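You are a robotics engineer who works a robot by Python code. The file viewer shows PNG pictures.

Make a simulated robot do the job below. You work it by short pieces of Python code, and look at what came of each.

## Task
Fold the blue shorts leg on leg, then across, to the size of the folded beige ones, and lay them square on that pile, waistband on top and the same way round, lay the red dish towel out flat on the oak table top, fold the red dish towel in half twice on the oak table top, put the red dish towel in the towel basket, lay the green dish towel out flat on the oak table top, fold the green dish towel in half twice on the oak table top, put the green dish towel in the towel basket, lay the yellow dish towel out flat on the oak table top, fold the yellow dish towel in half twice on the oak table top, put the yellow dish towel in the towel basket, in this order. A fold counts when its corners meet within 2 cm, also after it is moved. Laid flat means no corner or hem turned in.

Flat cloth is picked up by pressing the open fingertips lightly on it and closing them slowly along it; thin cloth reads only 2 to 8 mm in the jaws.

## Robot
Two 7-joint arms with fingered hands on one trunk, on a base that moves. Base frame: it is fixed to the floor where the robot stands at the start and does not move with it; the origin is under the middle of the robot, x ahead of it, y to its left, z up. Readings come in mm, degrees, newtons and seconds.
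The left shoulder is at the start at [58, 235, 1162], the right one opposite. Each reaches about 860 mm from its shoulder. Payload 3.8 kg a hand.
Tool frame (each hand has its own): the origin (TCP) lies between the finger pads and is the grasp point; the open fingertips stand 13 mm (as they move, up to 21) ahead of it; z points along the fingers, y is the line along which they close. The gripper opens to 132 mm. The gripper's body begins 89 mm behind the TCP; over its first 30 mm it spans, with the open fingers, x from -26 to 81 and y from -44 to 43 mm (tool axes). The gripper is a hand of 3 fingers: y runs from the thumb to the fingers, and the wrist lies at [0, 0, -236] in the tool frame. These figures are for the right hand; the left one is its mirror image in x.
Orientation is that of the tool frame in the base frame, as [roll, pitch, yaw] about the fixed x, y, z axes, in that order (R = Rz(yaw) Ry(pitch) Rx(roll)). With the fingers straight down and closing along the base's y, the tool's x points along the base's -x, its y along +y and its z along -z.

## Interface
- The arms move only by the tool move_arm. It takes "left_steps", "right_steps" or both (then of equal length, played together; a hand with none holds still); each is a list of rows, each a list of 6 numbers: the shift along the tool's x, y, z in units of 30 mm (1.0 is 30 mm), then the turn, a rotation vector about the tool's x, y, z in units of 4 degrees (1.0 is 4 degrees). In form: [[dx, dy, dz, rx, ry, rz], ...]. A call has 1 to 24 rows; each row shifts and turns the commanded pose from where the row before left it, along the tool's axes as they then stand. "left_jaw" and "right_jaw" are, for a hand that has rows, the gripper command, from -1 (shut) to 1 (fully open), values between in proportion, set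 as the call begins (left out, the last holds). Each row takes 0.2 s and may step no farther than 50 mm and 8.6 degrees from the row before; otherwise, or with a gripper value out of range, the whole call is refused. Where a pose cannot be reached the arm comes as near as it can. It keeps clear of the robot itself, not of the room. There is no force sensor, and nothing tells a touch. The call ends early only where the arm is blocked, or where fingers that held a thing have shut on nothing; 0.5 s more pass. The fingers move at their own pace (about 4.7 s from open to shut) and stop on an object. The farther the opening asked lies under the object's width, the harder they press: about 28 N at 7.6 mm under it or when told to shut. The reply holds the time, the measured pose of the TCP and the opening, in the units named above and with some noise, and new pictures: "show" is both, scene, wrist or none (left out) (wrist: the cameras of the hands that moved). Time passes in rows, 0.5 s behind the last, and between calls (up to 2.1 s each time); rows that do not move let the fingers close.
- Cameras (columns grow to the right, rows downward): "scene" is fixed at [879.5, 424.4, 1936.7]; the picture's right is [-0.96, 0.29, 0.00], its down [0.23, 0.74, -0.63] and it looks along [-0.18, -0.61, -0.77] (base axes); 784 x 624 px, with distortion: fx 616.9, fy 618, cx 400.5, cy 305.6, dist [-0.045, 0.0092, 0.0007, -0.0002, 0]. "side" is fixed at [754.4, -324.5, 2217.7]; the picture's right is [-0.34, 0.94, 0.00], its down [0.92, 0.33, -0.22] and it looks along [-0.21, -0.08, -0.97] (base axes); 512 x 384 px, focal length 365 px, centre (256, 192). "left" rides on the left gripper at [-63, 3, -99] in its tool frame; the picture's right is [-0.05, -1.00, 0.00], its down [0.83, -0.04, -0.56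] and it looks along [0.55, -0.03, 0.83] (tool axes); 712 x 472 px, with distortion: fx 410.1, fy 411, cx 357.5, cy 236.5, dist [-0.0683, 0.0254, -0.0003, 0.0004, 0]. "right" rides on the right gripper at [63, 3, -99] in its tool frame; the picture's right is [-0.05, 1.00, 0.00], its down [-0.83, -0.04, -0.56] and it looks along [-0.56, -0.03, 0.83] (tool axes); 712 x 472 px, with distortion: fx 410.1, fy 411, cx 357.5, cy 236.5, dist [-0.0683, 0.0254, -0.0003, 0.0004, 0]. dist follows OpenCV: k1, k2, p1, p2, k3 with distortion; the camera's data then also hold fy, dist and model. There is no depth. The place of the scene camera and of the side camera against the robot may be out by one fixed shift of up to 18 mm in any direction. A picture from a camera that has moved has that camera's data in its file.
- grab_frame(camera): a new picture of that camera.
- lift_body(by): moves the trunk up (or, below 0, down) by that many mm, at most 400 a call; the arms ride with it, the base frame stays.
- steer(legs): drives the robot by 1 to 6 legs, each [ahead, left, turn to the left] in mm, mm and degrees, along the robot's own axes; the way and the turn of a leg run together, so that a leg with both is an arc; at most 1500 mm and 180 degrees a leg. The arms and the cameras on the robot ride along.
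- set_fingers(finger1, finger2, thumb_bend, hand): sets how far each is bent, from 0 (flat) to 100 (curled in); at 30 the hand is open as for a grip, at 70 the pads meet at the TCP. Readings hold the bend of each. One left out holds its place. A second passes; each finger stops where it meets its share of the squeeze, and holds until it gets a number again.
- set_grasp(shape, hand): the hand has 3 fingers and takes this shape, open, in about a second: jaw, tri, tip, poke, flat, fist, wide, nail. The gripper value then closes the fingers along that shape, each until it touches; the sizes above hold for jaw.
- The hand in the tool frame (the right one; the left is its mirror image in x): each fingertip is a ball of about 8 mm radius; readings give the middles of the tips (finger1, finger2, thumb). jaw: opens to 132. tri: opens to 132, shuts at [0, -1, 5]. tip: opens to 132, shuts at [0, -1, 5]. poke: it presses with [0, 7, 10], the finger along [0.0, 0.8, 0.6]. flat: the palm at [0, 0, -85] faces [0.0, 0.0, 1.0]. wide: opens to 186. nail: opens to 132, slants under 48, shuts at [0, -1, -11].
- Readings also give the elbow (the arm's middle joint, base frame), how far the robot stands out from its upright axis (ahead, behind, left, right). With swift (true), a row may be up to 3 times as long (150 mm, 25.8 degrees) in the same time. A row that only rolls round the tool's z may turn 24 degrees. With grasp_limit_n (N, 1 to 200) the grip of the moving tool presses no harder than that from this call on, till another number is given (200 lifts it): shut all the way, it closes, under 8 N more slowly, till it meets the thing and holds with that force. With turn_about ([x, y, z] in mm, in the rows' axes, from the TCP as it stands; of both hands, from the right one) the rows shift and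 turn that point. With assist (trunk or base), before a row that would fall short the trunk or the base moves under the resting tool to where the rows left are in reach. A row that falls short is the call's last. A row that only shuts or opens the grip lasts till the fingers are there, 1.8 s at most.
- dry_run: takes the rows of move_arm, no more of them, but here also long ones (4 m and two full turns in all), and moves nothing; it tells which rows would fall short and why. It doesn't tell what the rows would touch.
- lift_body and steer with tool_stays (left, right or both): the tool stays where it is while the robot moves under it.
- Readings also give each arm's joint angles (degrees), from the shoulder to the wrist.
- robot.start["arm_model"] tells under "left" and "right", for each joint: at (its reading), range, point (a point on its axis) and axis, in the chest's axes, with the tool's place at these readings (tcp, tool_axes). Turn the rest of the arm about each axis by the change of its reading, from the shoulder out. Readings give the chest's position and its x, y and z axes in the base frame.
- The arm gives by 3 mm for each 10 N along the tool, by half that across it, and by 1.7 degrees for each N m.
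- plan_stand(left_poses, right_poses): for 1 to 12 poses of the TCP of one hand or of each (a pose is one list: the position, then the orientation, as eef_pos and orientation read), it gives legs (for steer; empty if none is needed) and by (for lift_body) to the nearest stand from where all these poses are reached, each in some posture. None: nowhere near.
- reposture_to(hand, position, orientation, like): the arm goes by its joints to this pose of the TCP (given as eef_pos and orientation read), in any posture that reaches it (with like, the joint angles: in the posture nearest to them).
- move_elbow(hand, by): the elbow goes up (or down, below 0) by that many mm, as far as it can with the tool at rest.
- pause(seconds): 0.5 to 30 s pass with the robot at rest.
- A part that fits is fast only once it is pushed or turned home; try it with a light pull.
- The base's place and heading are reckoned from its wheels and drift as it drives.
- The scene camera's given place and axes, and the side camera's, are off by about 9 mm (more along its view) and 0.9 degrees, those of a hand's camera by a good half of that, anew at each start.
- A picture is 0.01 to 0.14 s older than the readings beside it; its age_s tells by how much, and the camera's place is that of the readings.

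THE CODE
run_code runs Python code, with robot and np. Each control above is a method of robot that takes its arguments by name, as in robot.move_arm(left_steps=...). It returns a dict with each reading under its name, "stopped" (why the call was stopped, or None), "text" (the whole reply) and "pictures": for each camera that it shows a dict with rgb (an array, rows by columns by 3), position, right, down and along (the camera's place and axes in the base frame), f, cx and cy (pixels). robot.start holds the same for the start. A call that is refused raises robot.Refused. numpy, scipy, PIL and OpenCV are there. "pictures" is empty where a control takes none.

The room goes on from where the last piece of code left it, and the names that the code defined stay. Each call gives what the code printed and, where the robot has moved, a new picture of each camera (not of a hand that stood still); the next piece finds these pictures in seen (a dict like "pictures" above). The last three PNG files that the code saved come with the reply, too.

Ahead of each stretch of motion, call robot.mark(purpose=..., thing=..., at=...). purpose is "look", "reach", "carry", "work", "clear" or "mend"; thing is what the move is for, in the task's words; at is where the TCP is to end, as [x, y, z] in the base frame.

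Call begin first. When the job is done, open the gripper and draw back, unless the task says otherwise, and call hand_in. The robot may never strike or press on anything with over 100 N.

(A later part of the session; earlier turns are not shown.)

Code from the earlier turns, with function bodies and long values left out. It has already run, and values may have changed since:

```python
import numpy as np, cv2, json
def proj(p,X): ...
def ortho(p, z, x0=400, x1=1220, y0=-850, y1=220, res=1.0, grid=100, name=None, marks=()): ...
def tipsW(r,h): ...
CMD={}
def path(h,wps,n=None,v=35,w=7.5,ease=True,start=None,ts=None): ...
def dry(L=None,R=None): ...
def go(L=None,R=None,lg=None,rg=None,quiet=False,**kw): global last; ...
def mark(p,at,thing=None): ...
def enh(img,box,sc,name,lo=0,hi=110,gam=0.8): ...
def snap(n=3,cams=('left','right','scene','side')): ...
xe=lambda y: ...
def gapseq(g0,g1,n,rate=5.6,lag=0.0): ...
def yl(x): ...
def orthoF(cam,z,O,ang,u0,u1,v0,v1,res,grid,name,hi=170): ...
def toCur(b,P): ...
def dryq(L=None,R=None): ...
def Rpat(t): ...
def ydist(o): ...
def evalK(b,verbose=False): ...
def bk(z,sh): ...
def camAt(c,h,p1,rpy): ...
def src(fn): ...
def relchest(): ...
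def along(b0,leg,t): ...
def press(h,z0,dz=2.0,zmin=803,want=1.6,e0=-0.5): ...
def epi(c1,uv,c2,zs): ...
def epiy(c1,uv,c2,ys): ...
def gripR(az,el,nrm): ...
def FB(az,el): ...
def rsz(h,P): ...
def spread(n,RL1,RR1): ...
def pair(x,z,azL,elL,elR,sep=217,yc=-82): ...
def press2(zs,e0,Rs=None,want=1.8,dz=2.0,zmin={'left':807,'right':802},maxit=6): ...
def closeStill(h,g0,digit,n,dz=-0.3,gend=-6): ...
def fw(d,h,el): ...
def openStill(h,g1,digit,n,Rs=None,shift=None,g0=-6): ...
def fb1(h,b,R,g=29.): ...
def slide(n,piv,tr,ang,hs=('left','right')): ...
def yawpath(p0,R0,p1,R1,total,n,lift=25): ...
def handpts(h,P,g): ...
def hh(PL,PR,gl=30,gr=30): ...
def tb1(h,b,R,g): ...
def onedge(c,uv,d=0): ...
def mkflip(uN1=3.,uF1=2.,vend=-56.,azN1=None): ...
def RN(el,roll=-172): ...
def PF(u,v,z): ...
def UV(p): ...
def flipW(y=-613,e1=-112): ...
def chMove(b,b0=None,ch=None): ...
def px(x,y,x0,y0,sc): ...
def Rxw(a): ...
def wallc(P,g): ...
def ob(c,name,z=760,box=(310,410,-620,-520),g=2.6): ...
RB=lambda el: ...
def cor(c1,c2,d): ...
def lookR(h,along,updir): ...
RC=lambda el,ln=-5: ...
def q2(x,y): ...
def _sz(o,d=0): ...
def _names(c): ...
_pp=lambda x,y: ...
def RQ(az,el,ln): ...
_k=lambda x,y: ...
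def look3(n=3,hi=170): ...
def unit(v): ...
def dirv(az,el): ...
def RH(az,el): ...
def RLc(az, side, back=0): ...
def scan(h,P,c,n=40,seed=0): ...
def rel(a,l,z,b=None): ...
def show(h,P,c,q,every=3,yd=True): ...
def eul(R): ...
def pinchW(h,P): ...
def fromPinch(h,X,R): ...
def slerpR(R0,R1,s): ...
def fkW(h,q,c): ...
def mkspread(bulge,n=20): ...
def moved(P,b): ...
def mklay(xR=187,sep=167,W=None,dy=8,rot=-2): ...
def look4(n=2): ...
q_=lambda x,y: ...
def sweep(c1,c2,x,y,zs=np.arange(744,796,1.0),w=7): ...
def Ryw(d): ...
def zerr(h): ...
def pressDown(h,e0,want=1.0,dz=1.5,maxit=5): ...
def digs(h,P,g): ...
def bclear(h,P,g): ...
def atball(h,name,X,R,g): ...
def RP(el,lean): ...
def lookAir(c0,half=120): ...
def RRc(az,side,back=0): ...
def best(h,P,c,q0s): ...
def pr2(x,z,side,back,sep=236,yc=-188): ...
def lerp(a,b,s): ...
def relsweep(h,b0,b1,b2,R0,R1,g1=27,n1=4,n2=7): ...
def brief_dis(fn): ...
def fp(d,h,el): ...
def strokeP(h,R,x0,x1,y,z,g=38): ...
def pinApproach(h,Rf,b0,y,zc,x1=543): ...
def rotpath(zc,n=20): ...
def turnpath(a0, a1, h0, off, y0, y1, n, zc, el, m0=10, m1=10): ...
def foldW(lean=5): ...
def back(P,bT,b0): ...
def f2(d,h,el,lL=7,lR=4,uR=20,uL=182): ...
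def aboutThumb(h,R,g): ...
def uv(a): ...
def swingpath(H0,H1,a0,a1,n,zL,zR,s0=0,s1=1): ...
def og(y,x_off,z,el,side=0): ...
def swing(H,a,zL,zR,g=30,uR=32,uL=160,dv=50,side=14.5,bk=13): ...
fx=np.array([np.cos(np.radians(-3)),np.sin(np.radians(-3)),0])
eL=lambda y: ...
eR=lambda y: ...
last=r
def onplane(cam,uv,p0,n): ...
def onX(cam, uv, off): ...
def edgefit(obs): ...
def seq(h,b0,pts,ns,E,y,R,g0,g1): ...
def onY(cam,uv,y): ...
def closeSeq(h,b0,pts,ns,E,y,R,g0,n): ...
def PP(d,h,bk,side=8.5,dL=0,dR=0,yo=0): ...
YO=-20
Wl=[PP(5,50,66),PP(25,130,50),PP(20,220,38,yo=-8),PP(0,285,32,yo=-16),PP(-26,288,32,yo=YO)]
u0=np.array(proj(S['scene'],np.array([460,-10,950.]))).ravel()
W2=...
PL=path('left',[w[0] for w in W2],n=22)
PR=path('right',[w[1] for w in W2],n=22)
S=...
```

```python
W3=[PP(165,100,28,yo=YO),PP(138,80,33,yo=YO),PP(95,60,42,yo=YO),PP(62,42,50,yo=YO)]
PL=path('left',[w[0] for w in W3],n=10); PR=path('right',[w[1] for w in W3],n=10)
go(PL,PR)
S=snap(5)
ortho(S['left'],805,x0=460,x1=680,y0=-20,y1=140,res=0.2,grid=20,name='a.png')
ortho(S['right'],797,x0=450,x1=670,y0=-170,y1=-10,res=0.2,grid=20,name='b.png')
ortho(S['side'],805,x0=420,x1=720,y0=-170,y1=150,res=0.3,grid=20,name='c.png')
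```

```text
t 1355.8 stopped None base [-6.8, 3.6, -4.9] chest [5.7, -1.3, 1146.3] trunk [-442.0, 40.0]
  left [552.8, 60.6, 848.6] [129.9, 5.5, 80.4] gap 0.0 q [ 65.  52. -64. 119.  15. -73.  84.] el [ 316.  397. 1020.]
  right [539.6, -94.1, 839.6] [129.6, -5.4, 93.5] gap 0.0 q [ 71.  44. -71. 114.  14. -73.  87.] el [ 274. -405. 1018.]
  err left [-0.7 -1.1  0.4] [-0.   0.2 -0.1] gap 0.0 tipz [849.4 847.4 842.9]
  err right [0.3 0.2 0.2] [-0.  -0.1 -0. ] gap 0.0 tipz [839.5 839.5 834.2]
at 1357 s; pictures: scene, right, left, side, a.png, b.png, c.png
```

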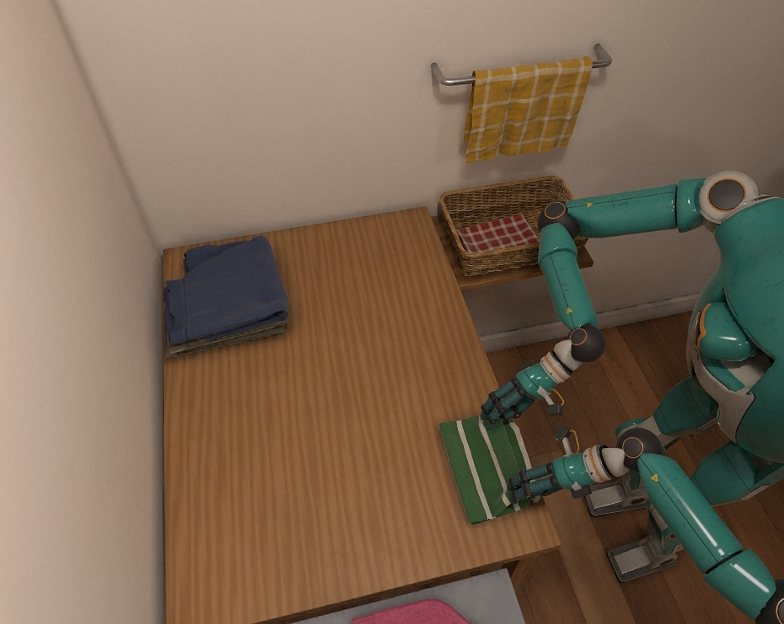

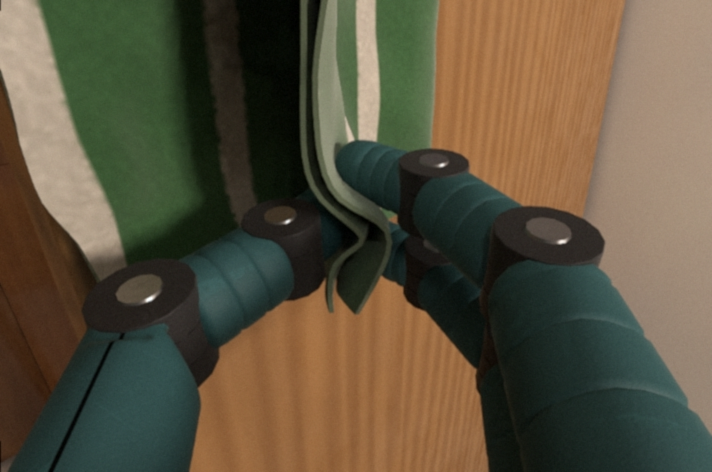

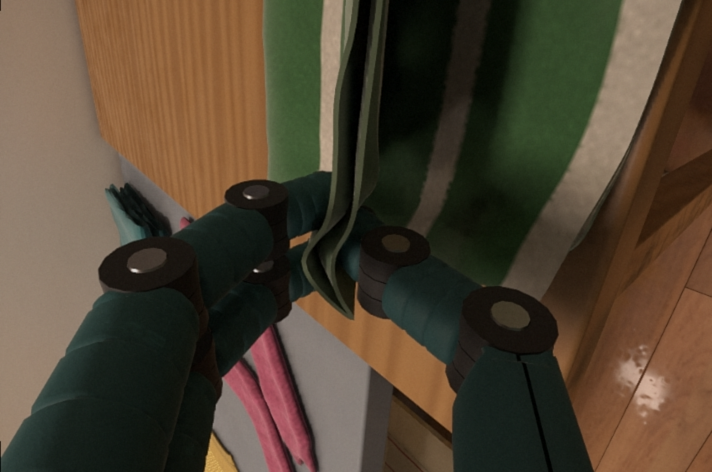

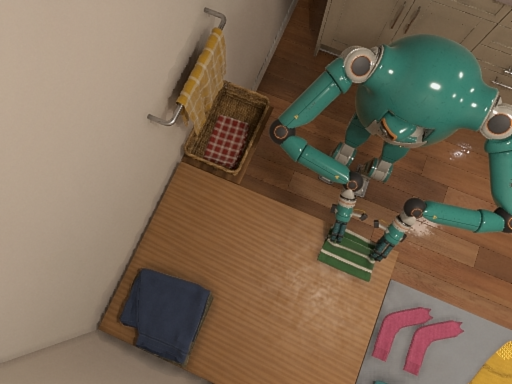

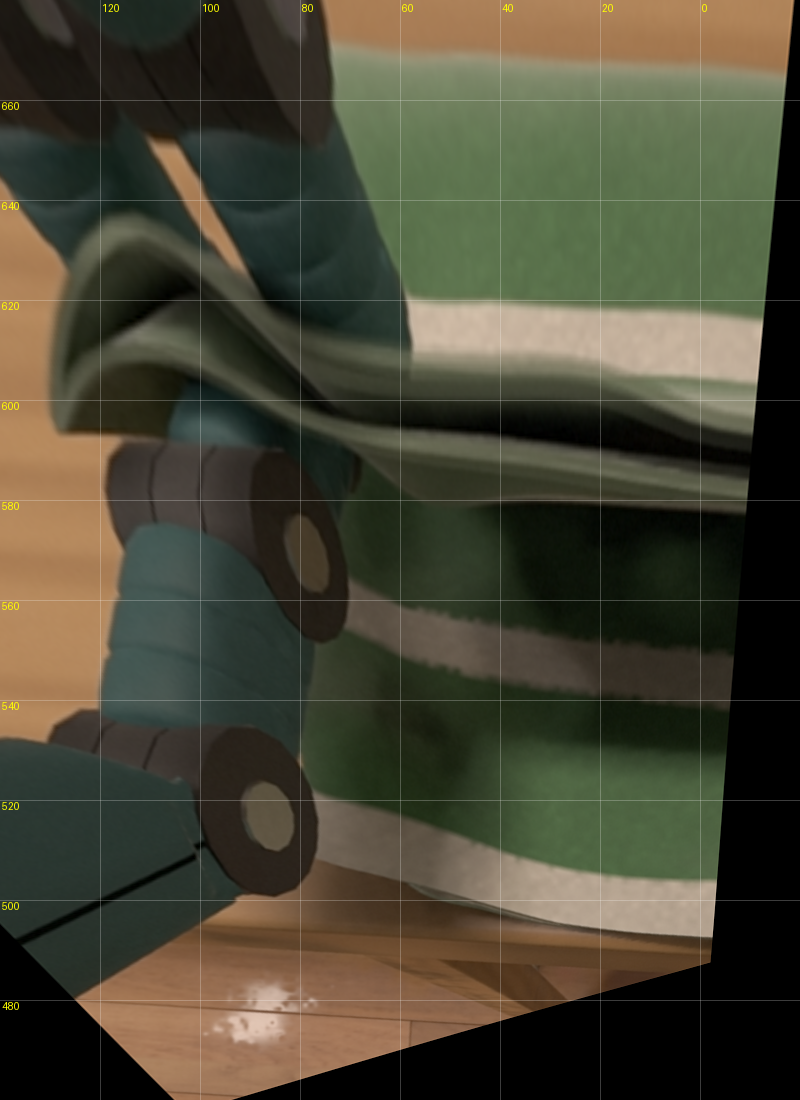

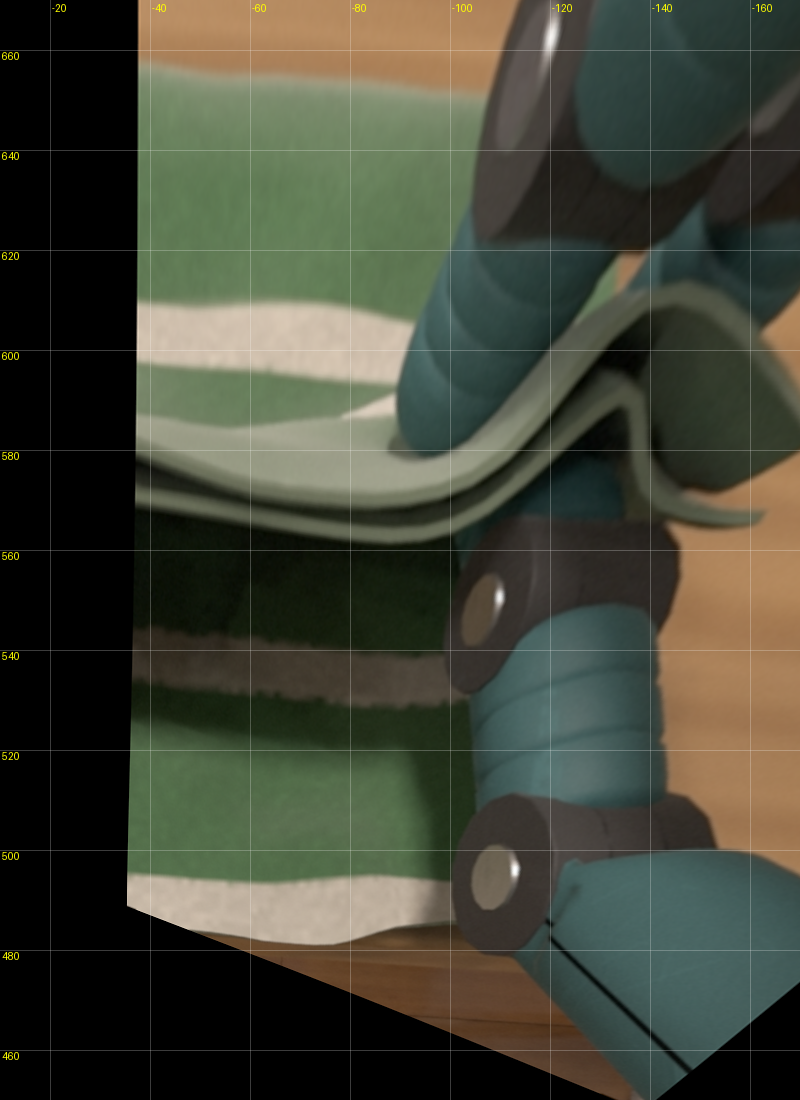

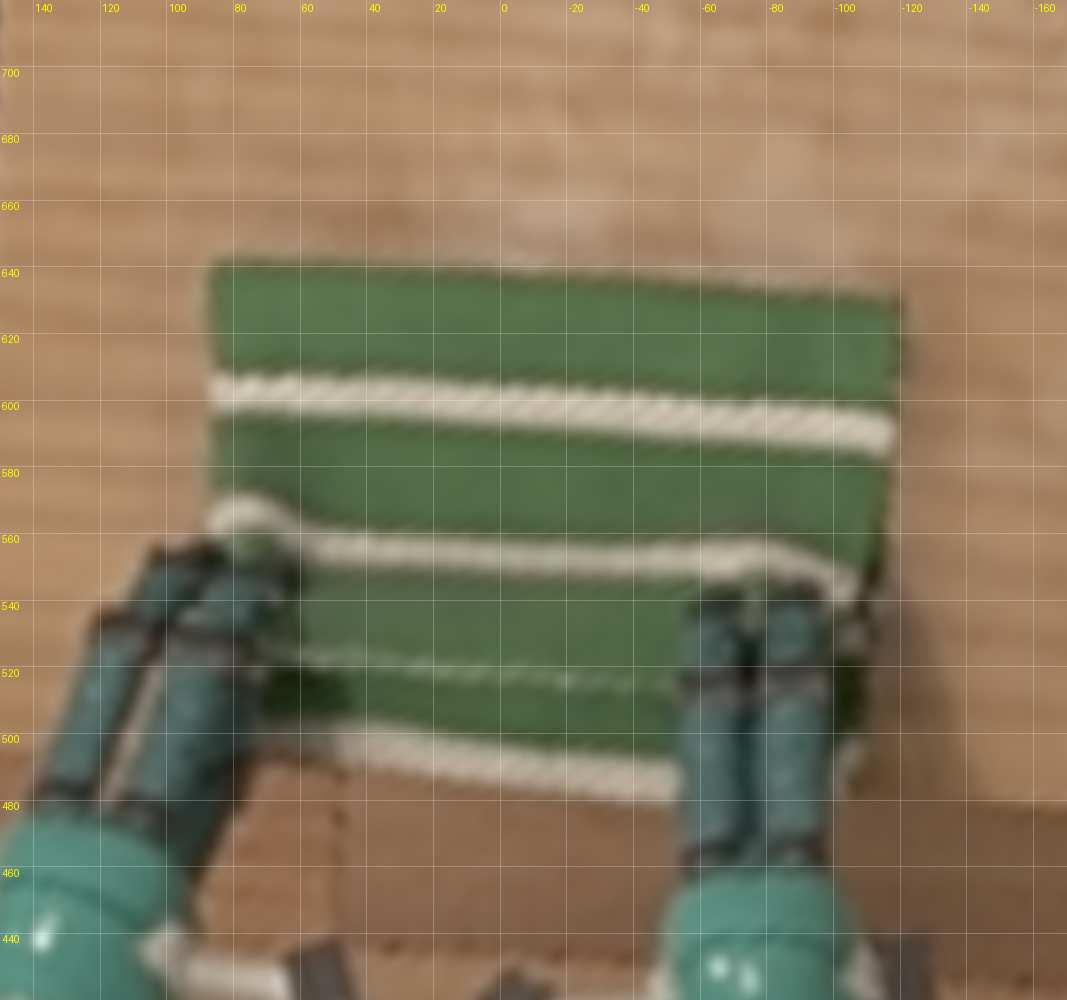

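```python
YO=-21.5
W4=[PP(38,27,55,yo=YO),PP(22,18,58,yo=YO)]
PL=path('left',[w[0] for w in W4],n=6); PR=path('right',[w[1] for w in W4],n=6)
go(PL,PR)
S=snap(6)
ortho(S['side'],808,x0=440,x1=680,y0=-150,y1=120,res=0.25,grid=20,name='c.png')
ortho(S['scene'],808,x0=440,x1=680,y0=-150,y1=120,res=0.25,grid=20,name='b.png')
```

```text
t 1359.0 stopped None base [-6.8, 3.6, -4.8] chest [5.6, -1.2, 1146.2] trunk [-442.0, 40.0]
  left [512.1, 61.9, 823.2] [121.9, 4.5, 79.8] gap 0.0 q [ 57.  50. -70. 124.  -5. -77.  91.] el [289. 403. 982.]
  right [498.5, -93.0, 813.8] [121.8, -4.6, 94.4] gap 0.0 q [ 64.  43. -76. 119.  -5. -77.  93.] el [ 248. -410.  981.]
  err left [-0.8 -0.4 -0.1] [0.  0.2 0. ] gap 0.0 tipz [824.7 822.  817.6]
  err right [-0.3  0.7 -0. ] [0.1 0.1 0.2] gap 0.0 tipz [814.5 815.  807.8]
at 1359 s; pictures: scene, right, left, side, c.png, b.png
```

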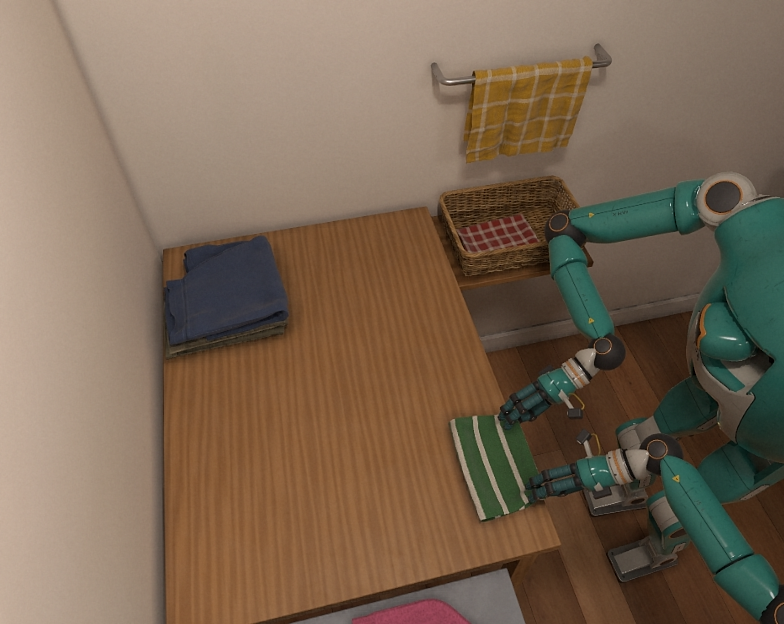

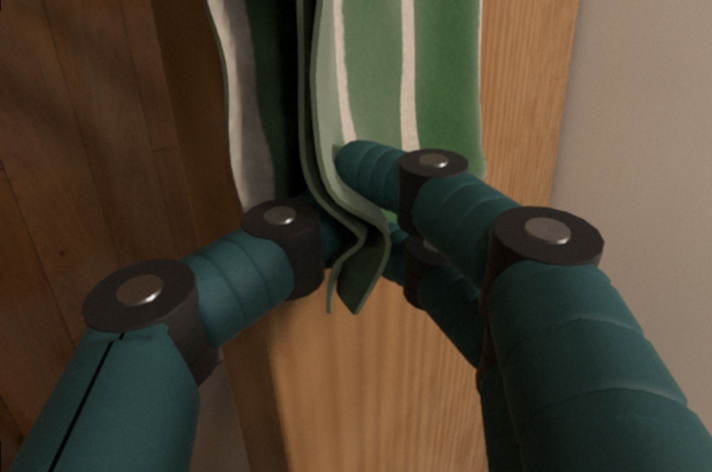

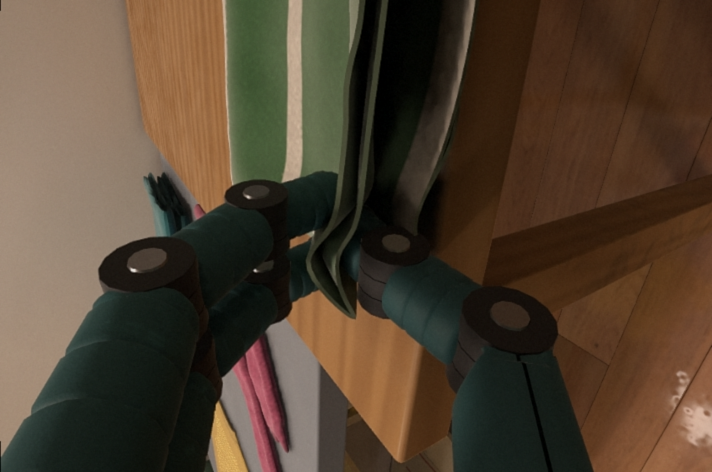

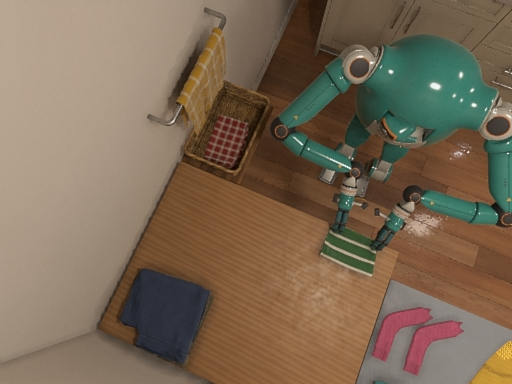

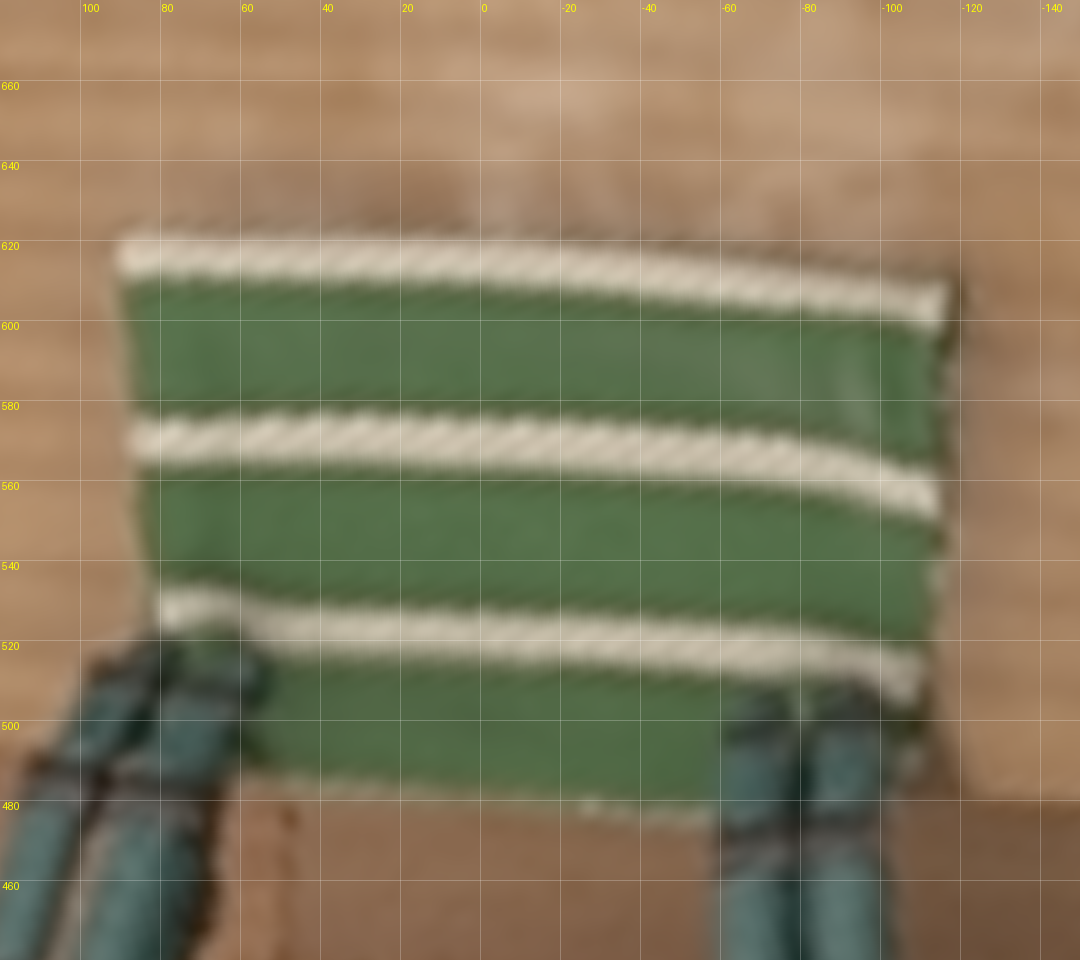

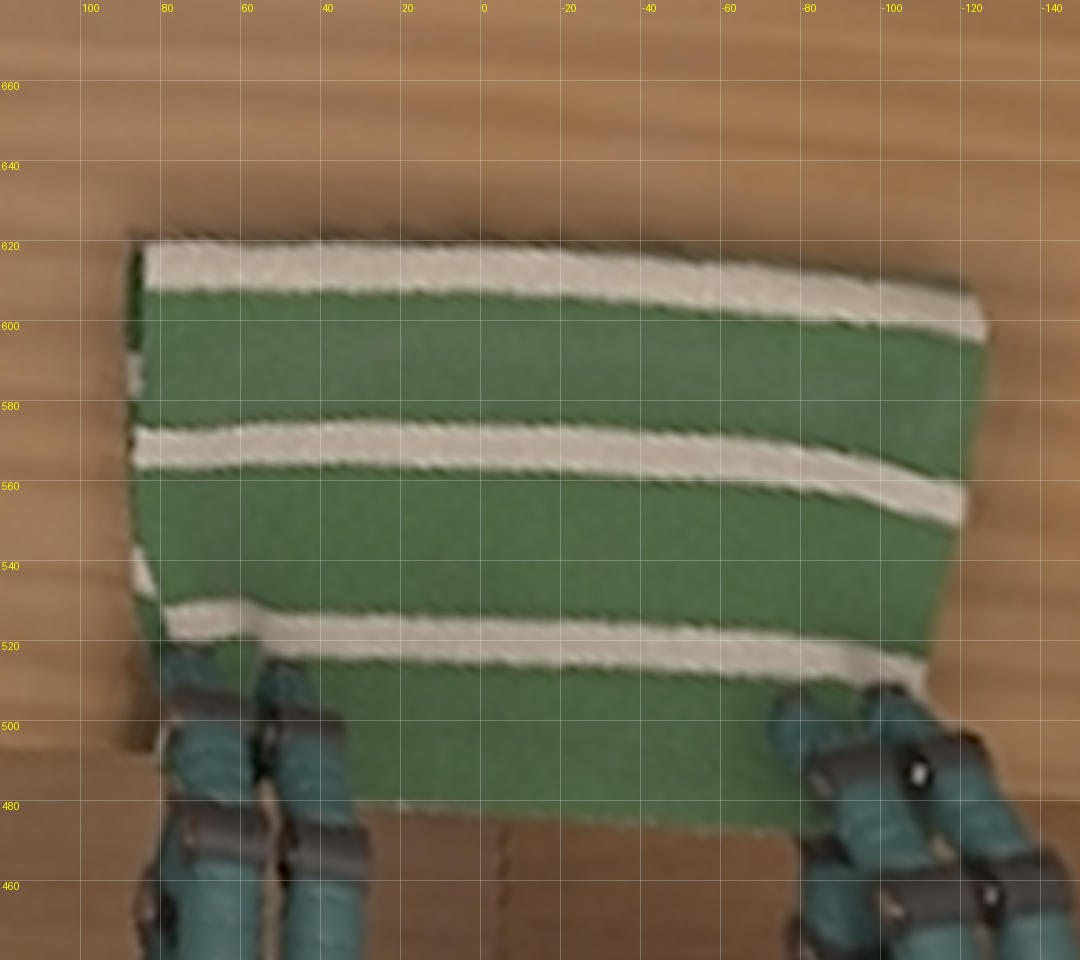

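```python
W5=[PP(40,34,54,yo=YO),PP(62,44,50,yo=YO),PP(46,30,55,yo=YO,dR=1),PP(32,18,58,yo=YO,dR=2)]
PL=path('left',[w[0] for w in W5[:2]],n=5); PL+=path('left',[w[0] for w in W5[2:]],n=6,start=PL[-1])
PR=path('right',[w[1] for w in W5[:2]],n=5); PR+=path('right',[w[1] for w in W5[2:]],n=6,start=PR[-1])
go(PL,PR)
S=snap(6)
ortho(S['side'],808,x0=440,x1=680,y0=-150,y1=120,res=0.25,grid=20,name='c.png')
ortho(S['scene'],808,x0=440,x1=680,y0=-150,y1=120,res=0.25,grid=20,name='b.png')
```

```text
t 1361.6 stopped None base [-6.8, 3.6, -4.8] chest [5.4, -1.3, 1146.4] trunk [-442.0, 40.0]
  left [522.5, 61.1, 823.5] [121.6, 4.6, 79.9] gap 0.0 q [ 58.  50. -69. 122.  -5. -75.  90.] el [290. 401. 983.]
  right [510.9, -93.5, 813.8] [121.7, -4.3, 94.3] gap 0.0 q [ 64.  42. -75. 117.  -4. -75.  92.] el [ 250. -407.  982.]
  err left [-0.3 -0.7  0.2] [-0.1 -0.1  0.1] gap 0.0 tipz [825.  822.3 817.9]
  err right [ 0.1  0.9 -0. ] [-0.2 -0.   0.1] gap 0.0 tipz [814.4 815.1 807.8]
at 1362 s; pictures: scene, right, left, side, c.png, b.png
```

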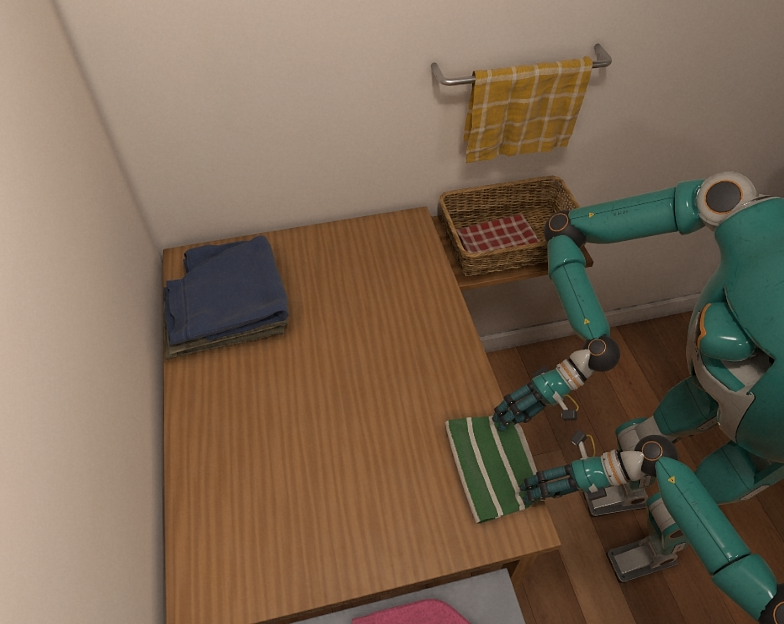

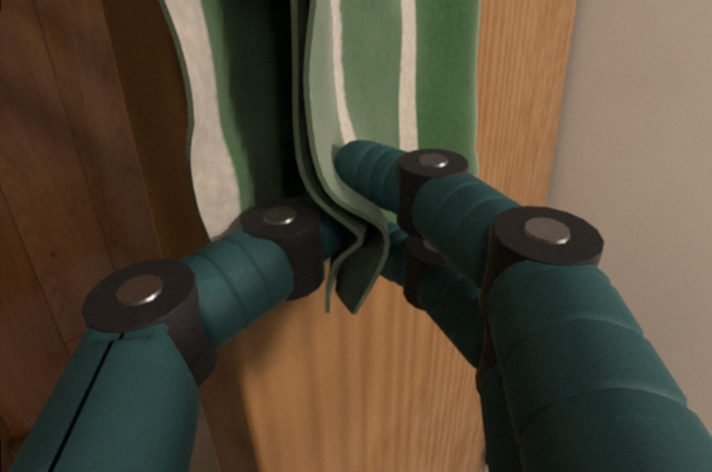

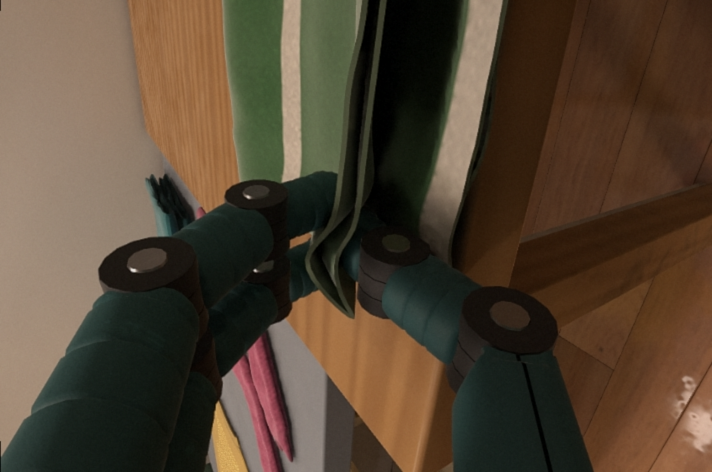

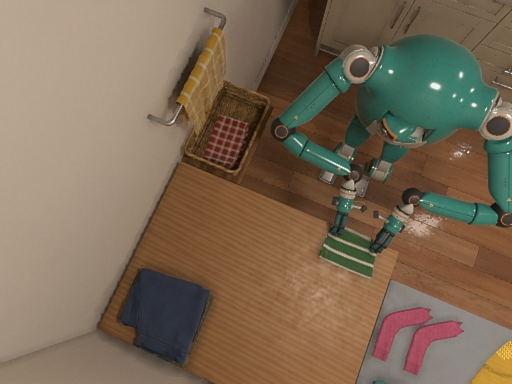

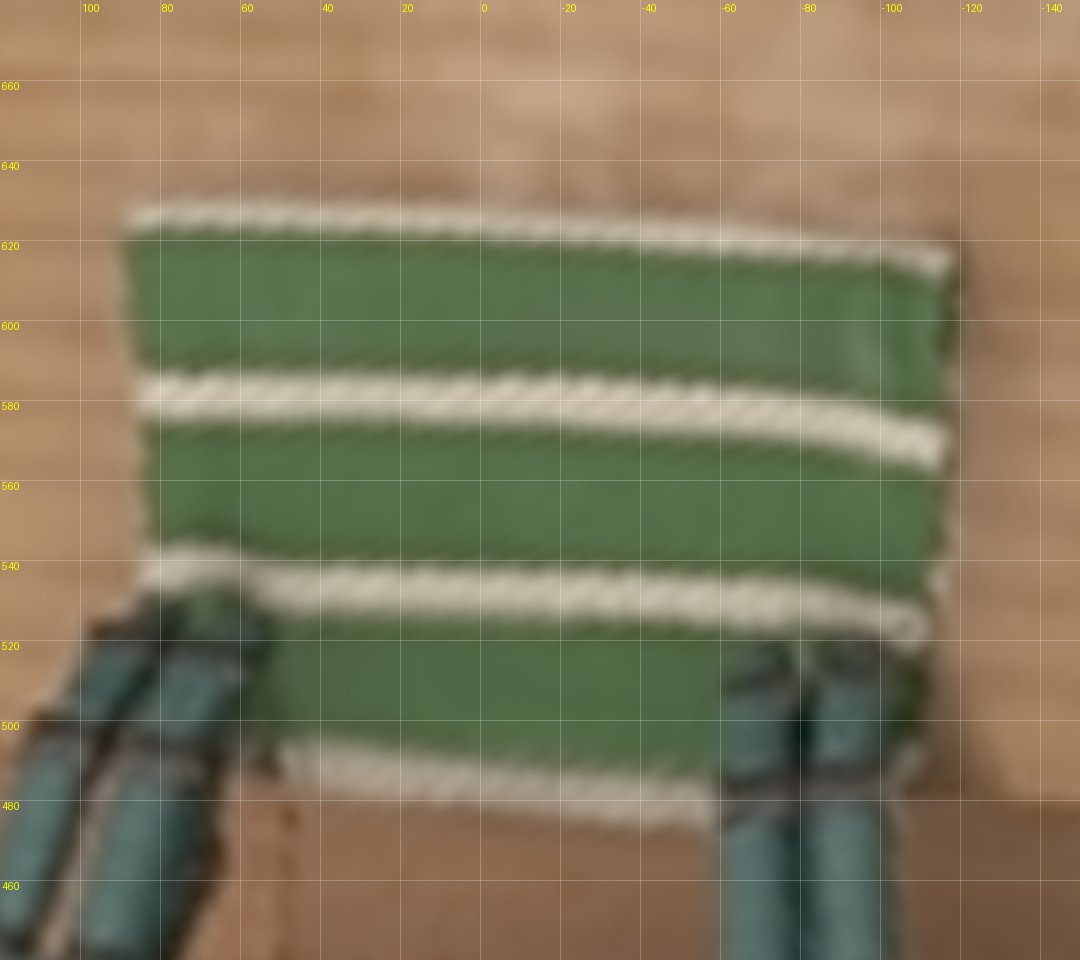

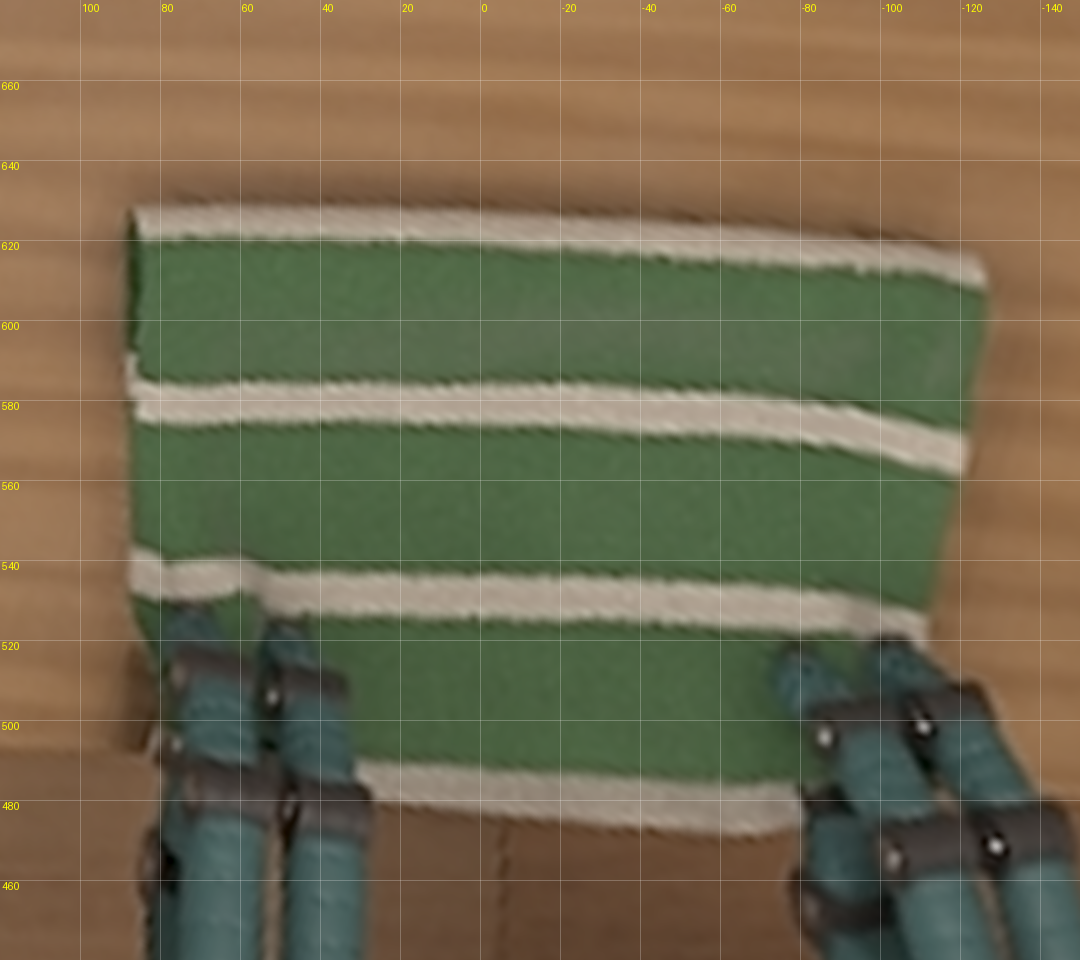

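```python
a,b=PP(27,17,58,yo=YO,dR=4)
go(path('left',[a],n=2),path('right',[b],n=2),quiet=True)
def relback(h,n=10,g1=22,dist=42):
    b0=tipsW(last,h)[2].copy(); R=CMD[h][1]; gs=gapseq(-6,g1,n,lag=0.4)
    ds=[0,0,1,4,9,16,24,31,38,42]
    return [tb1(h,b0-fx*ds[i]*dist/42,R,gs[i]) for i in range(n)]
PL=relback('left',dist=50); PR=relback('right',dist=50)
mark('clear',PR[-1][0])
go(PL,PR,lg=22,rg=22)
S=snap(6)
ortho(S['side'],808,x0=440,x1=680,y0=-150,y1=120,res=0.25,grid=20,name='c.png')
ortho(S['scene'],808,x0=440,x1=680,y0=-150,y1=120,res=0.25,grid=20,name='b.png')
enh(S['right']['rgb'],(220,0,520,300),3.5,'a.png',hi=170)
```

```text
err left [-0.2 -0.4 -0.3] [-0.1  0.   0.1] gap 0.0 tipz [823.5 820.8 816.4]
  err right [0.6 0.7 0.2] [-0.2  0.1  0.1] gap 0.0 tipz [813.6 814.3 807. ]
t 1364.8 stopped None base [-6.8, 3.6, -4.8] chest [5.7, -1.2, 1146.0] trunk [-442.0, 40.0]
  left [475.0, 64.5, 835.2] [121.7, 4.6, 79.9] gap 23.0 q [ 55.  50. -70. 132.  -8. -83.  91.] el [280. 408. 975.]
  right [466.6, -91.3, 826.0] [121.6, -4.7, 94.4] gap 21.4 q [ 62.  43. -77. 126.  -7. -83.  93.] el [ 242. -414.  977.]
  err left [-0.2  0.2  0.1] [-0.1  0.   0.1] gap 23.0 tipz [849.6 847.1 816.2]
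  err right [-0.2 -0.   0.3] [ 0.2 -0.1  0.2] gap 21.4 tipz [840.4 838.2 805.6]
at 1365 s; pictures: scene, right, left, side, c.png, b.png, a.png
```

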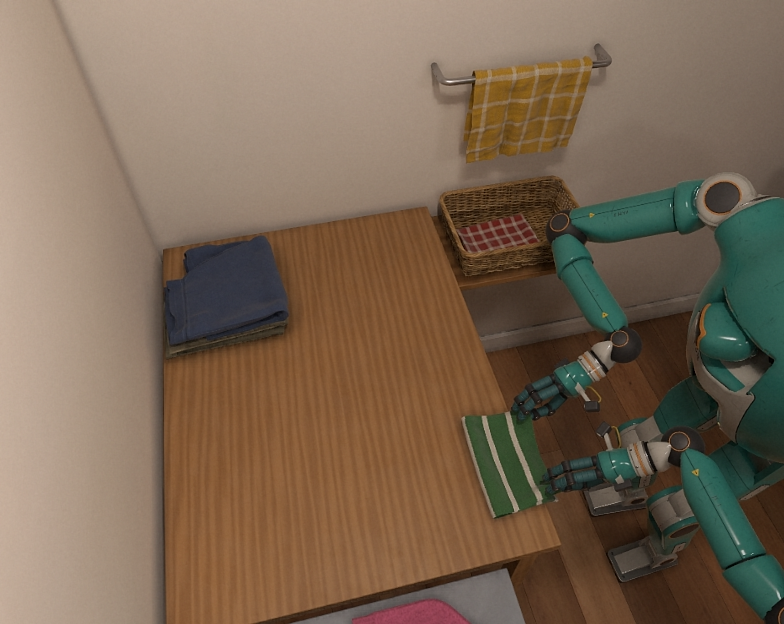

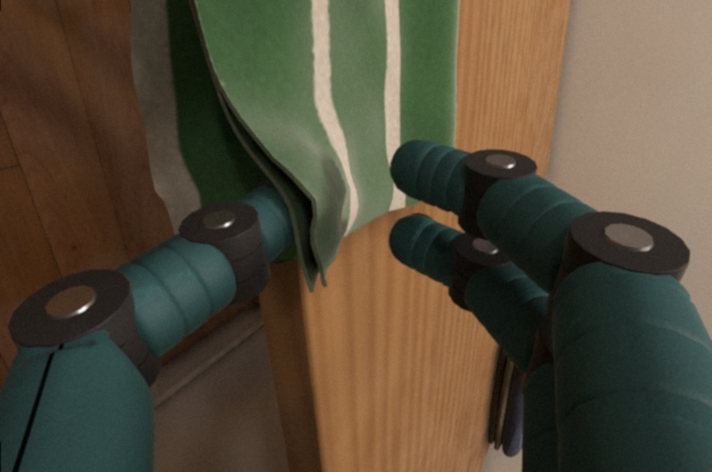

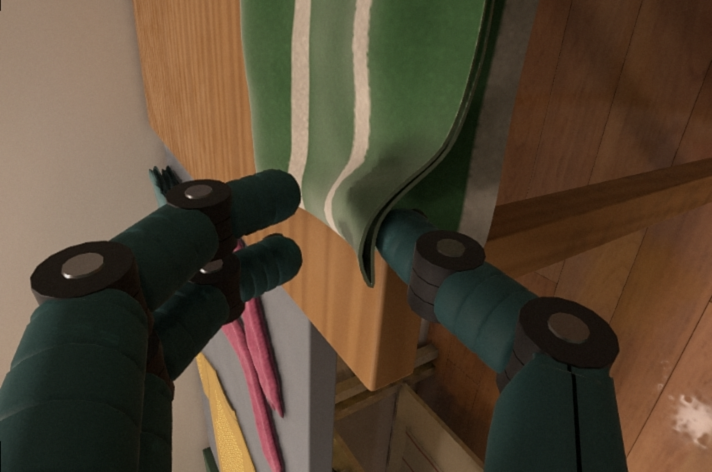

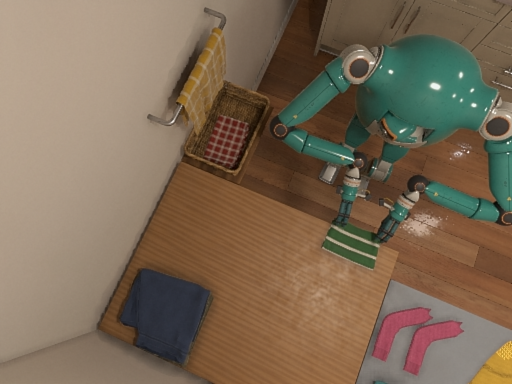

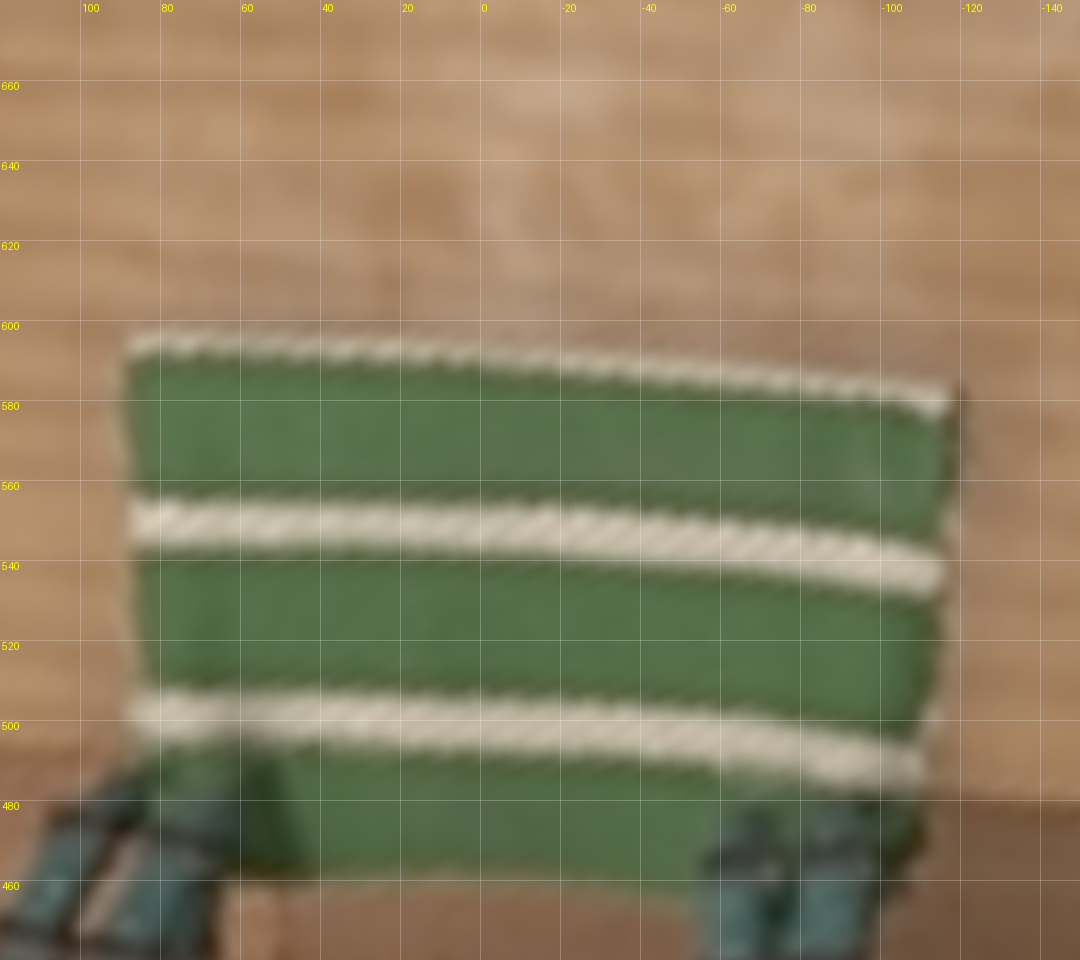

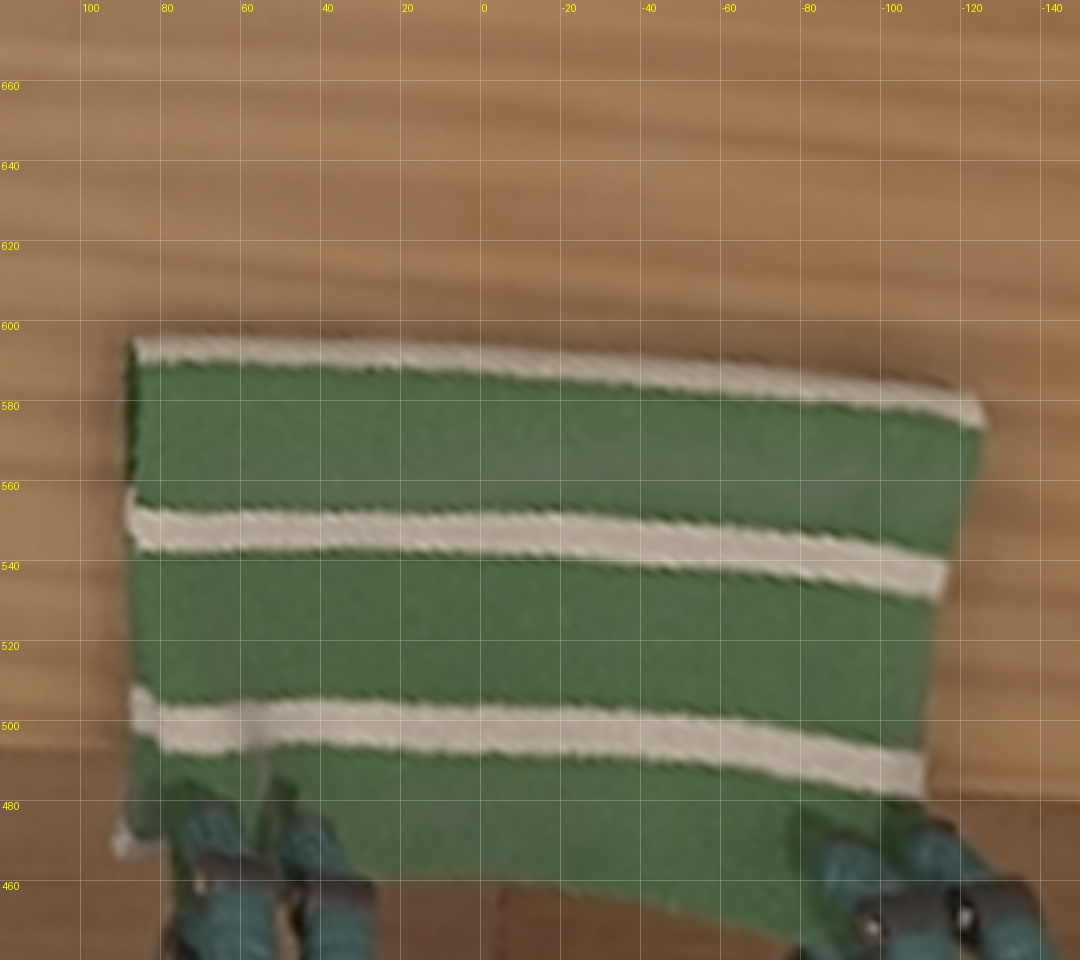

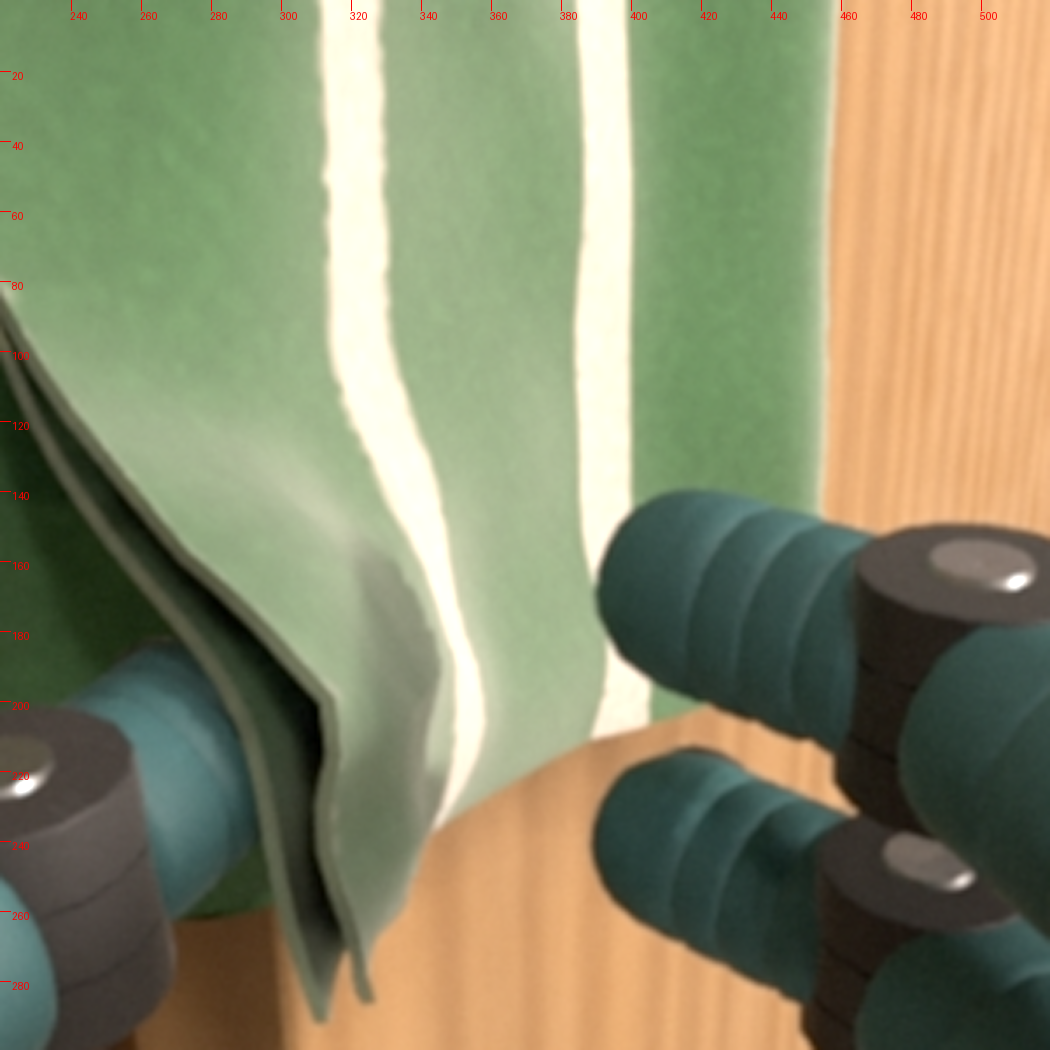

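```python
yL,yR=62.5,-92
EL_=xe(yL)+6.5; ER_=xe(yR)+2
print(tipsW(last,'left')[2],EL_,tipsW(last,'right')[2],ER_)
RLa,RRa=CMD['left'][1],CMD['right'][1]
PL=seq('left',tipsW(last,'left')[2],[(-33,805),(-41,790),(-52,782)],[2,2,2],EL_,yL+2,RLa,22,22)
PR=seq('right',tipsW(last,'right')[2],[(-33,795),(-41,780),(-52,772)],[2,2,2],ER_,yR+1,RRa,22,22)
go(PL,PR)
S=snap(5)
enh(S['right']['rgb'],(220,0,520,300),3.5,'a.png',hi=170)
enh(S['left']['rgb'],(200,0,500,300),3.5,'b.png',hi=150)
ortho(S['side'],808,x0=440,x1=680,y0=-150,y1=120,res=0.25,grid=20,name='c.png')
```

```text
[467.2  64.  816.2] 494.25 [459.5 -89.9 805.6] 481.716
t 1366.7 stopped None base [-6.8, 3.6, -4.8] chest [5.8, -1.1, 1145.7] trunk [-442.0, 40.0]
  left [448.6, 64.6, 800.6] [121.6, 4.6, 79.9] gap 22.6 q [ 51.  48. -74. 130. -15. -83.  93.] el [263. 407. 954.]
  right [436.1, -91.9, 790.7] [121.6, -4.7, 94.4] gap 21.4 q [ 58.  42. -81. 125. -14. -83.  96.] el [ 224. -413.  954.]
  err left [-0.  -0.2 -0.2] [-0.1 -0.1  0.1] gap 22.6 tipz [815.1 812.6 781.6]
  err right [ 0.1  0.1 -0.1] [ 0.2 -0.1  0.2] gap 21.4 tipz [805.1 802.9 771.3]
at 1367 s; pictures: scene, right, left, side, a.png, b.png, c.png
```

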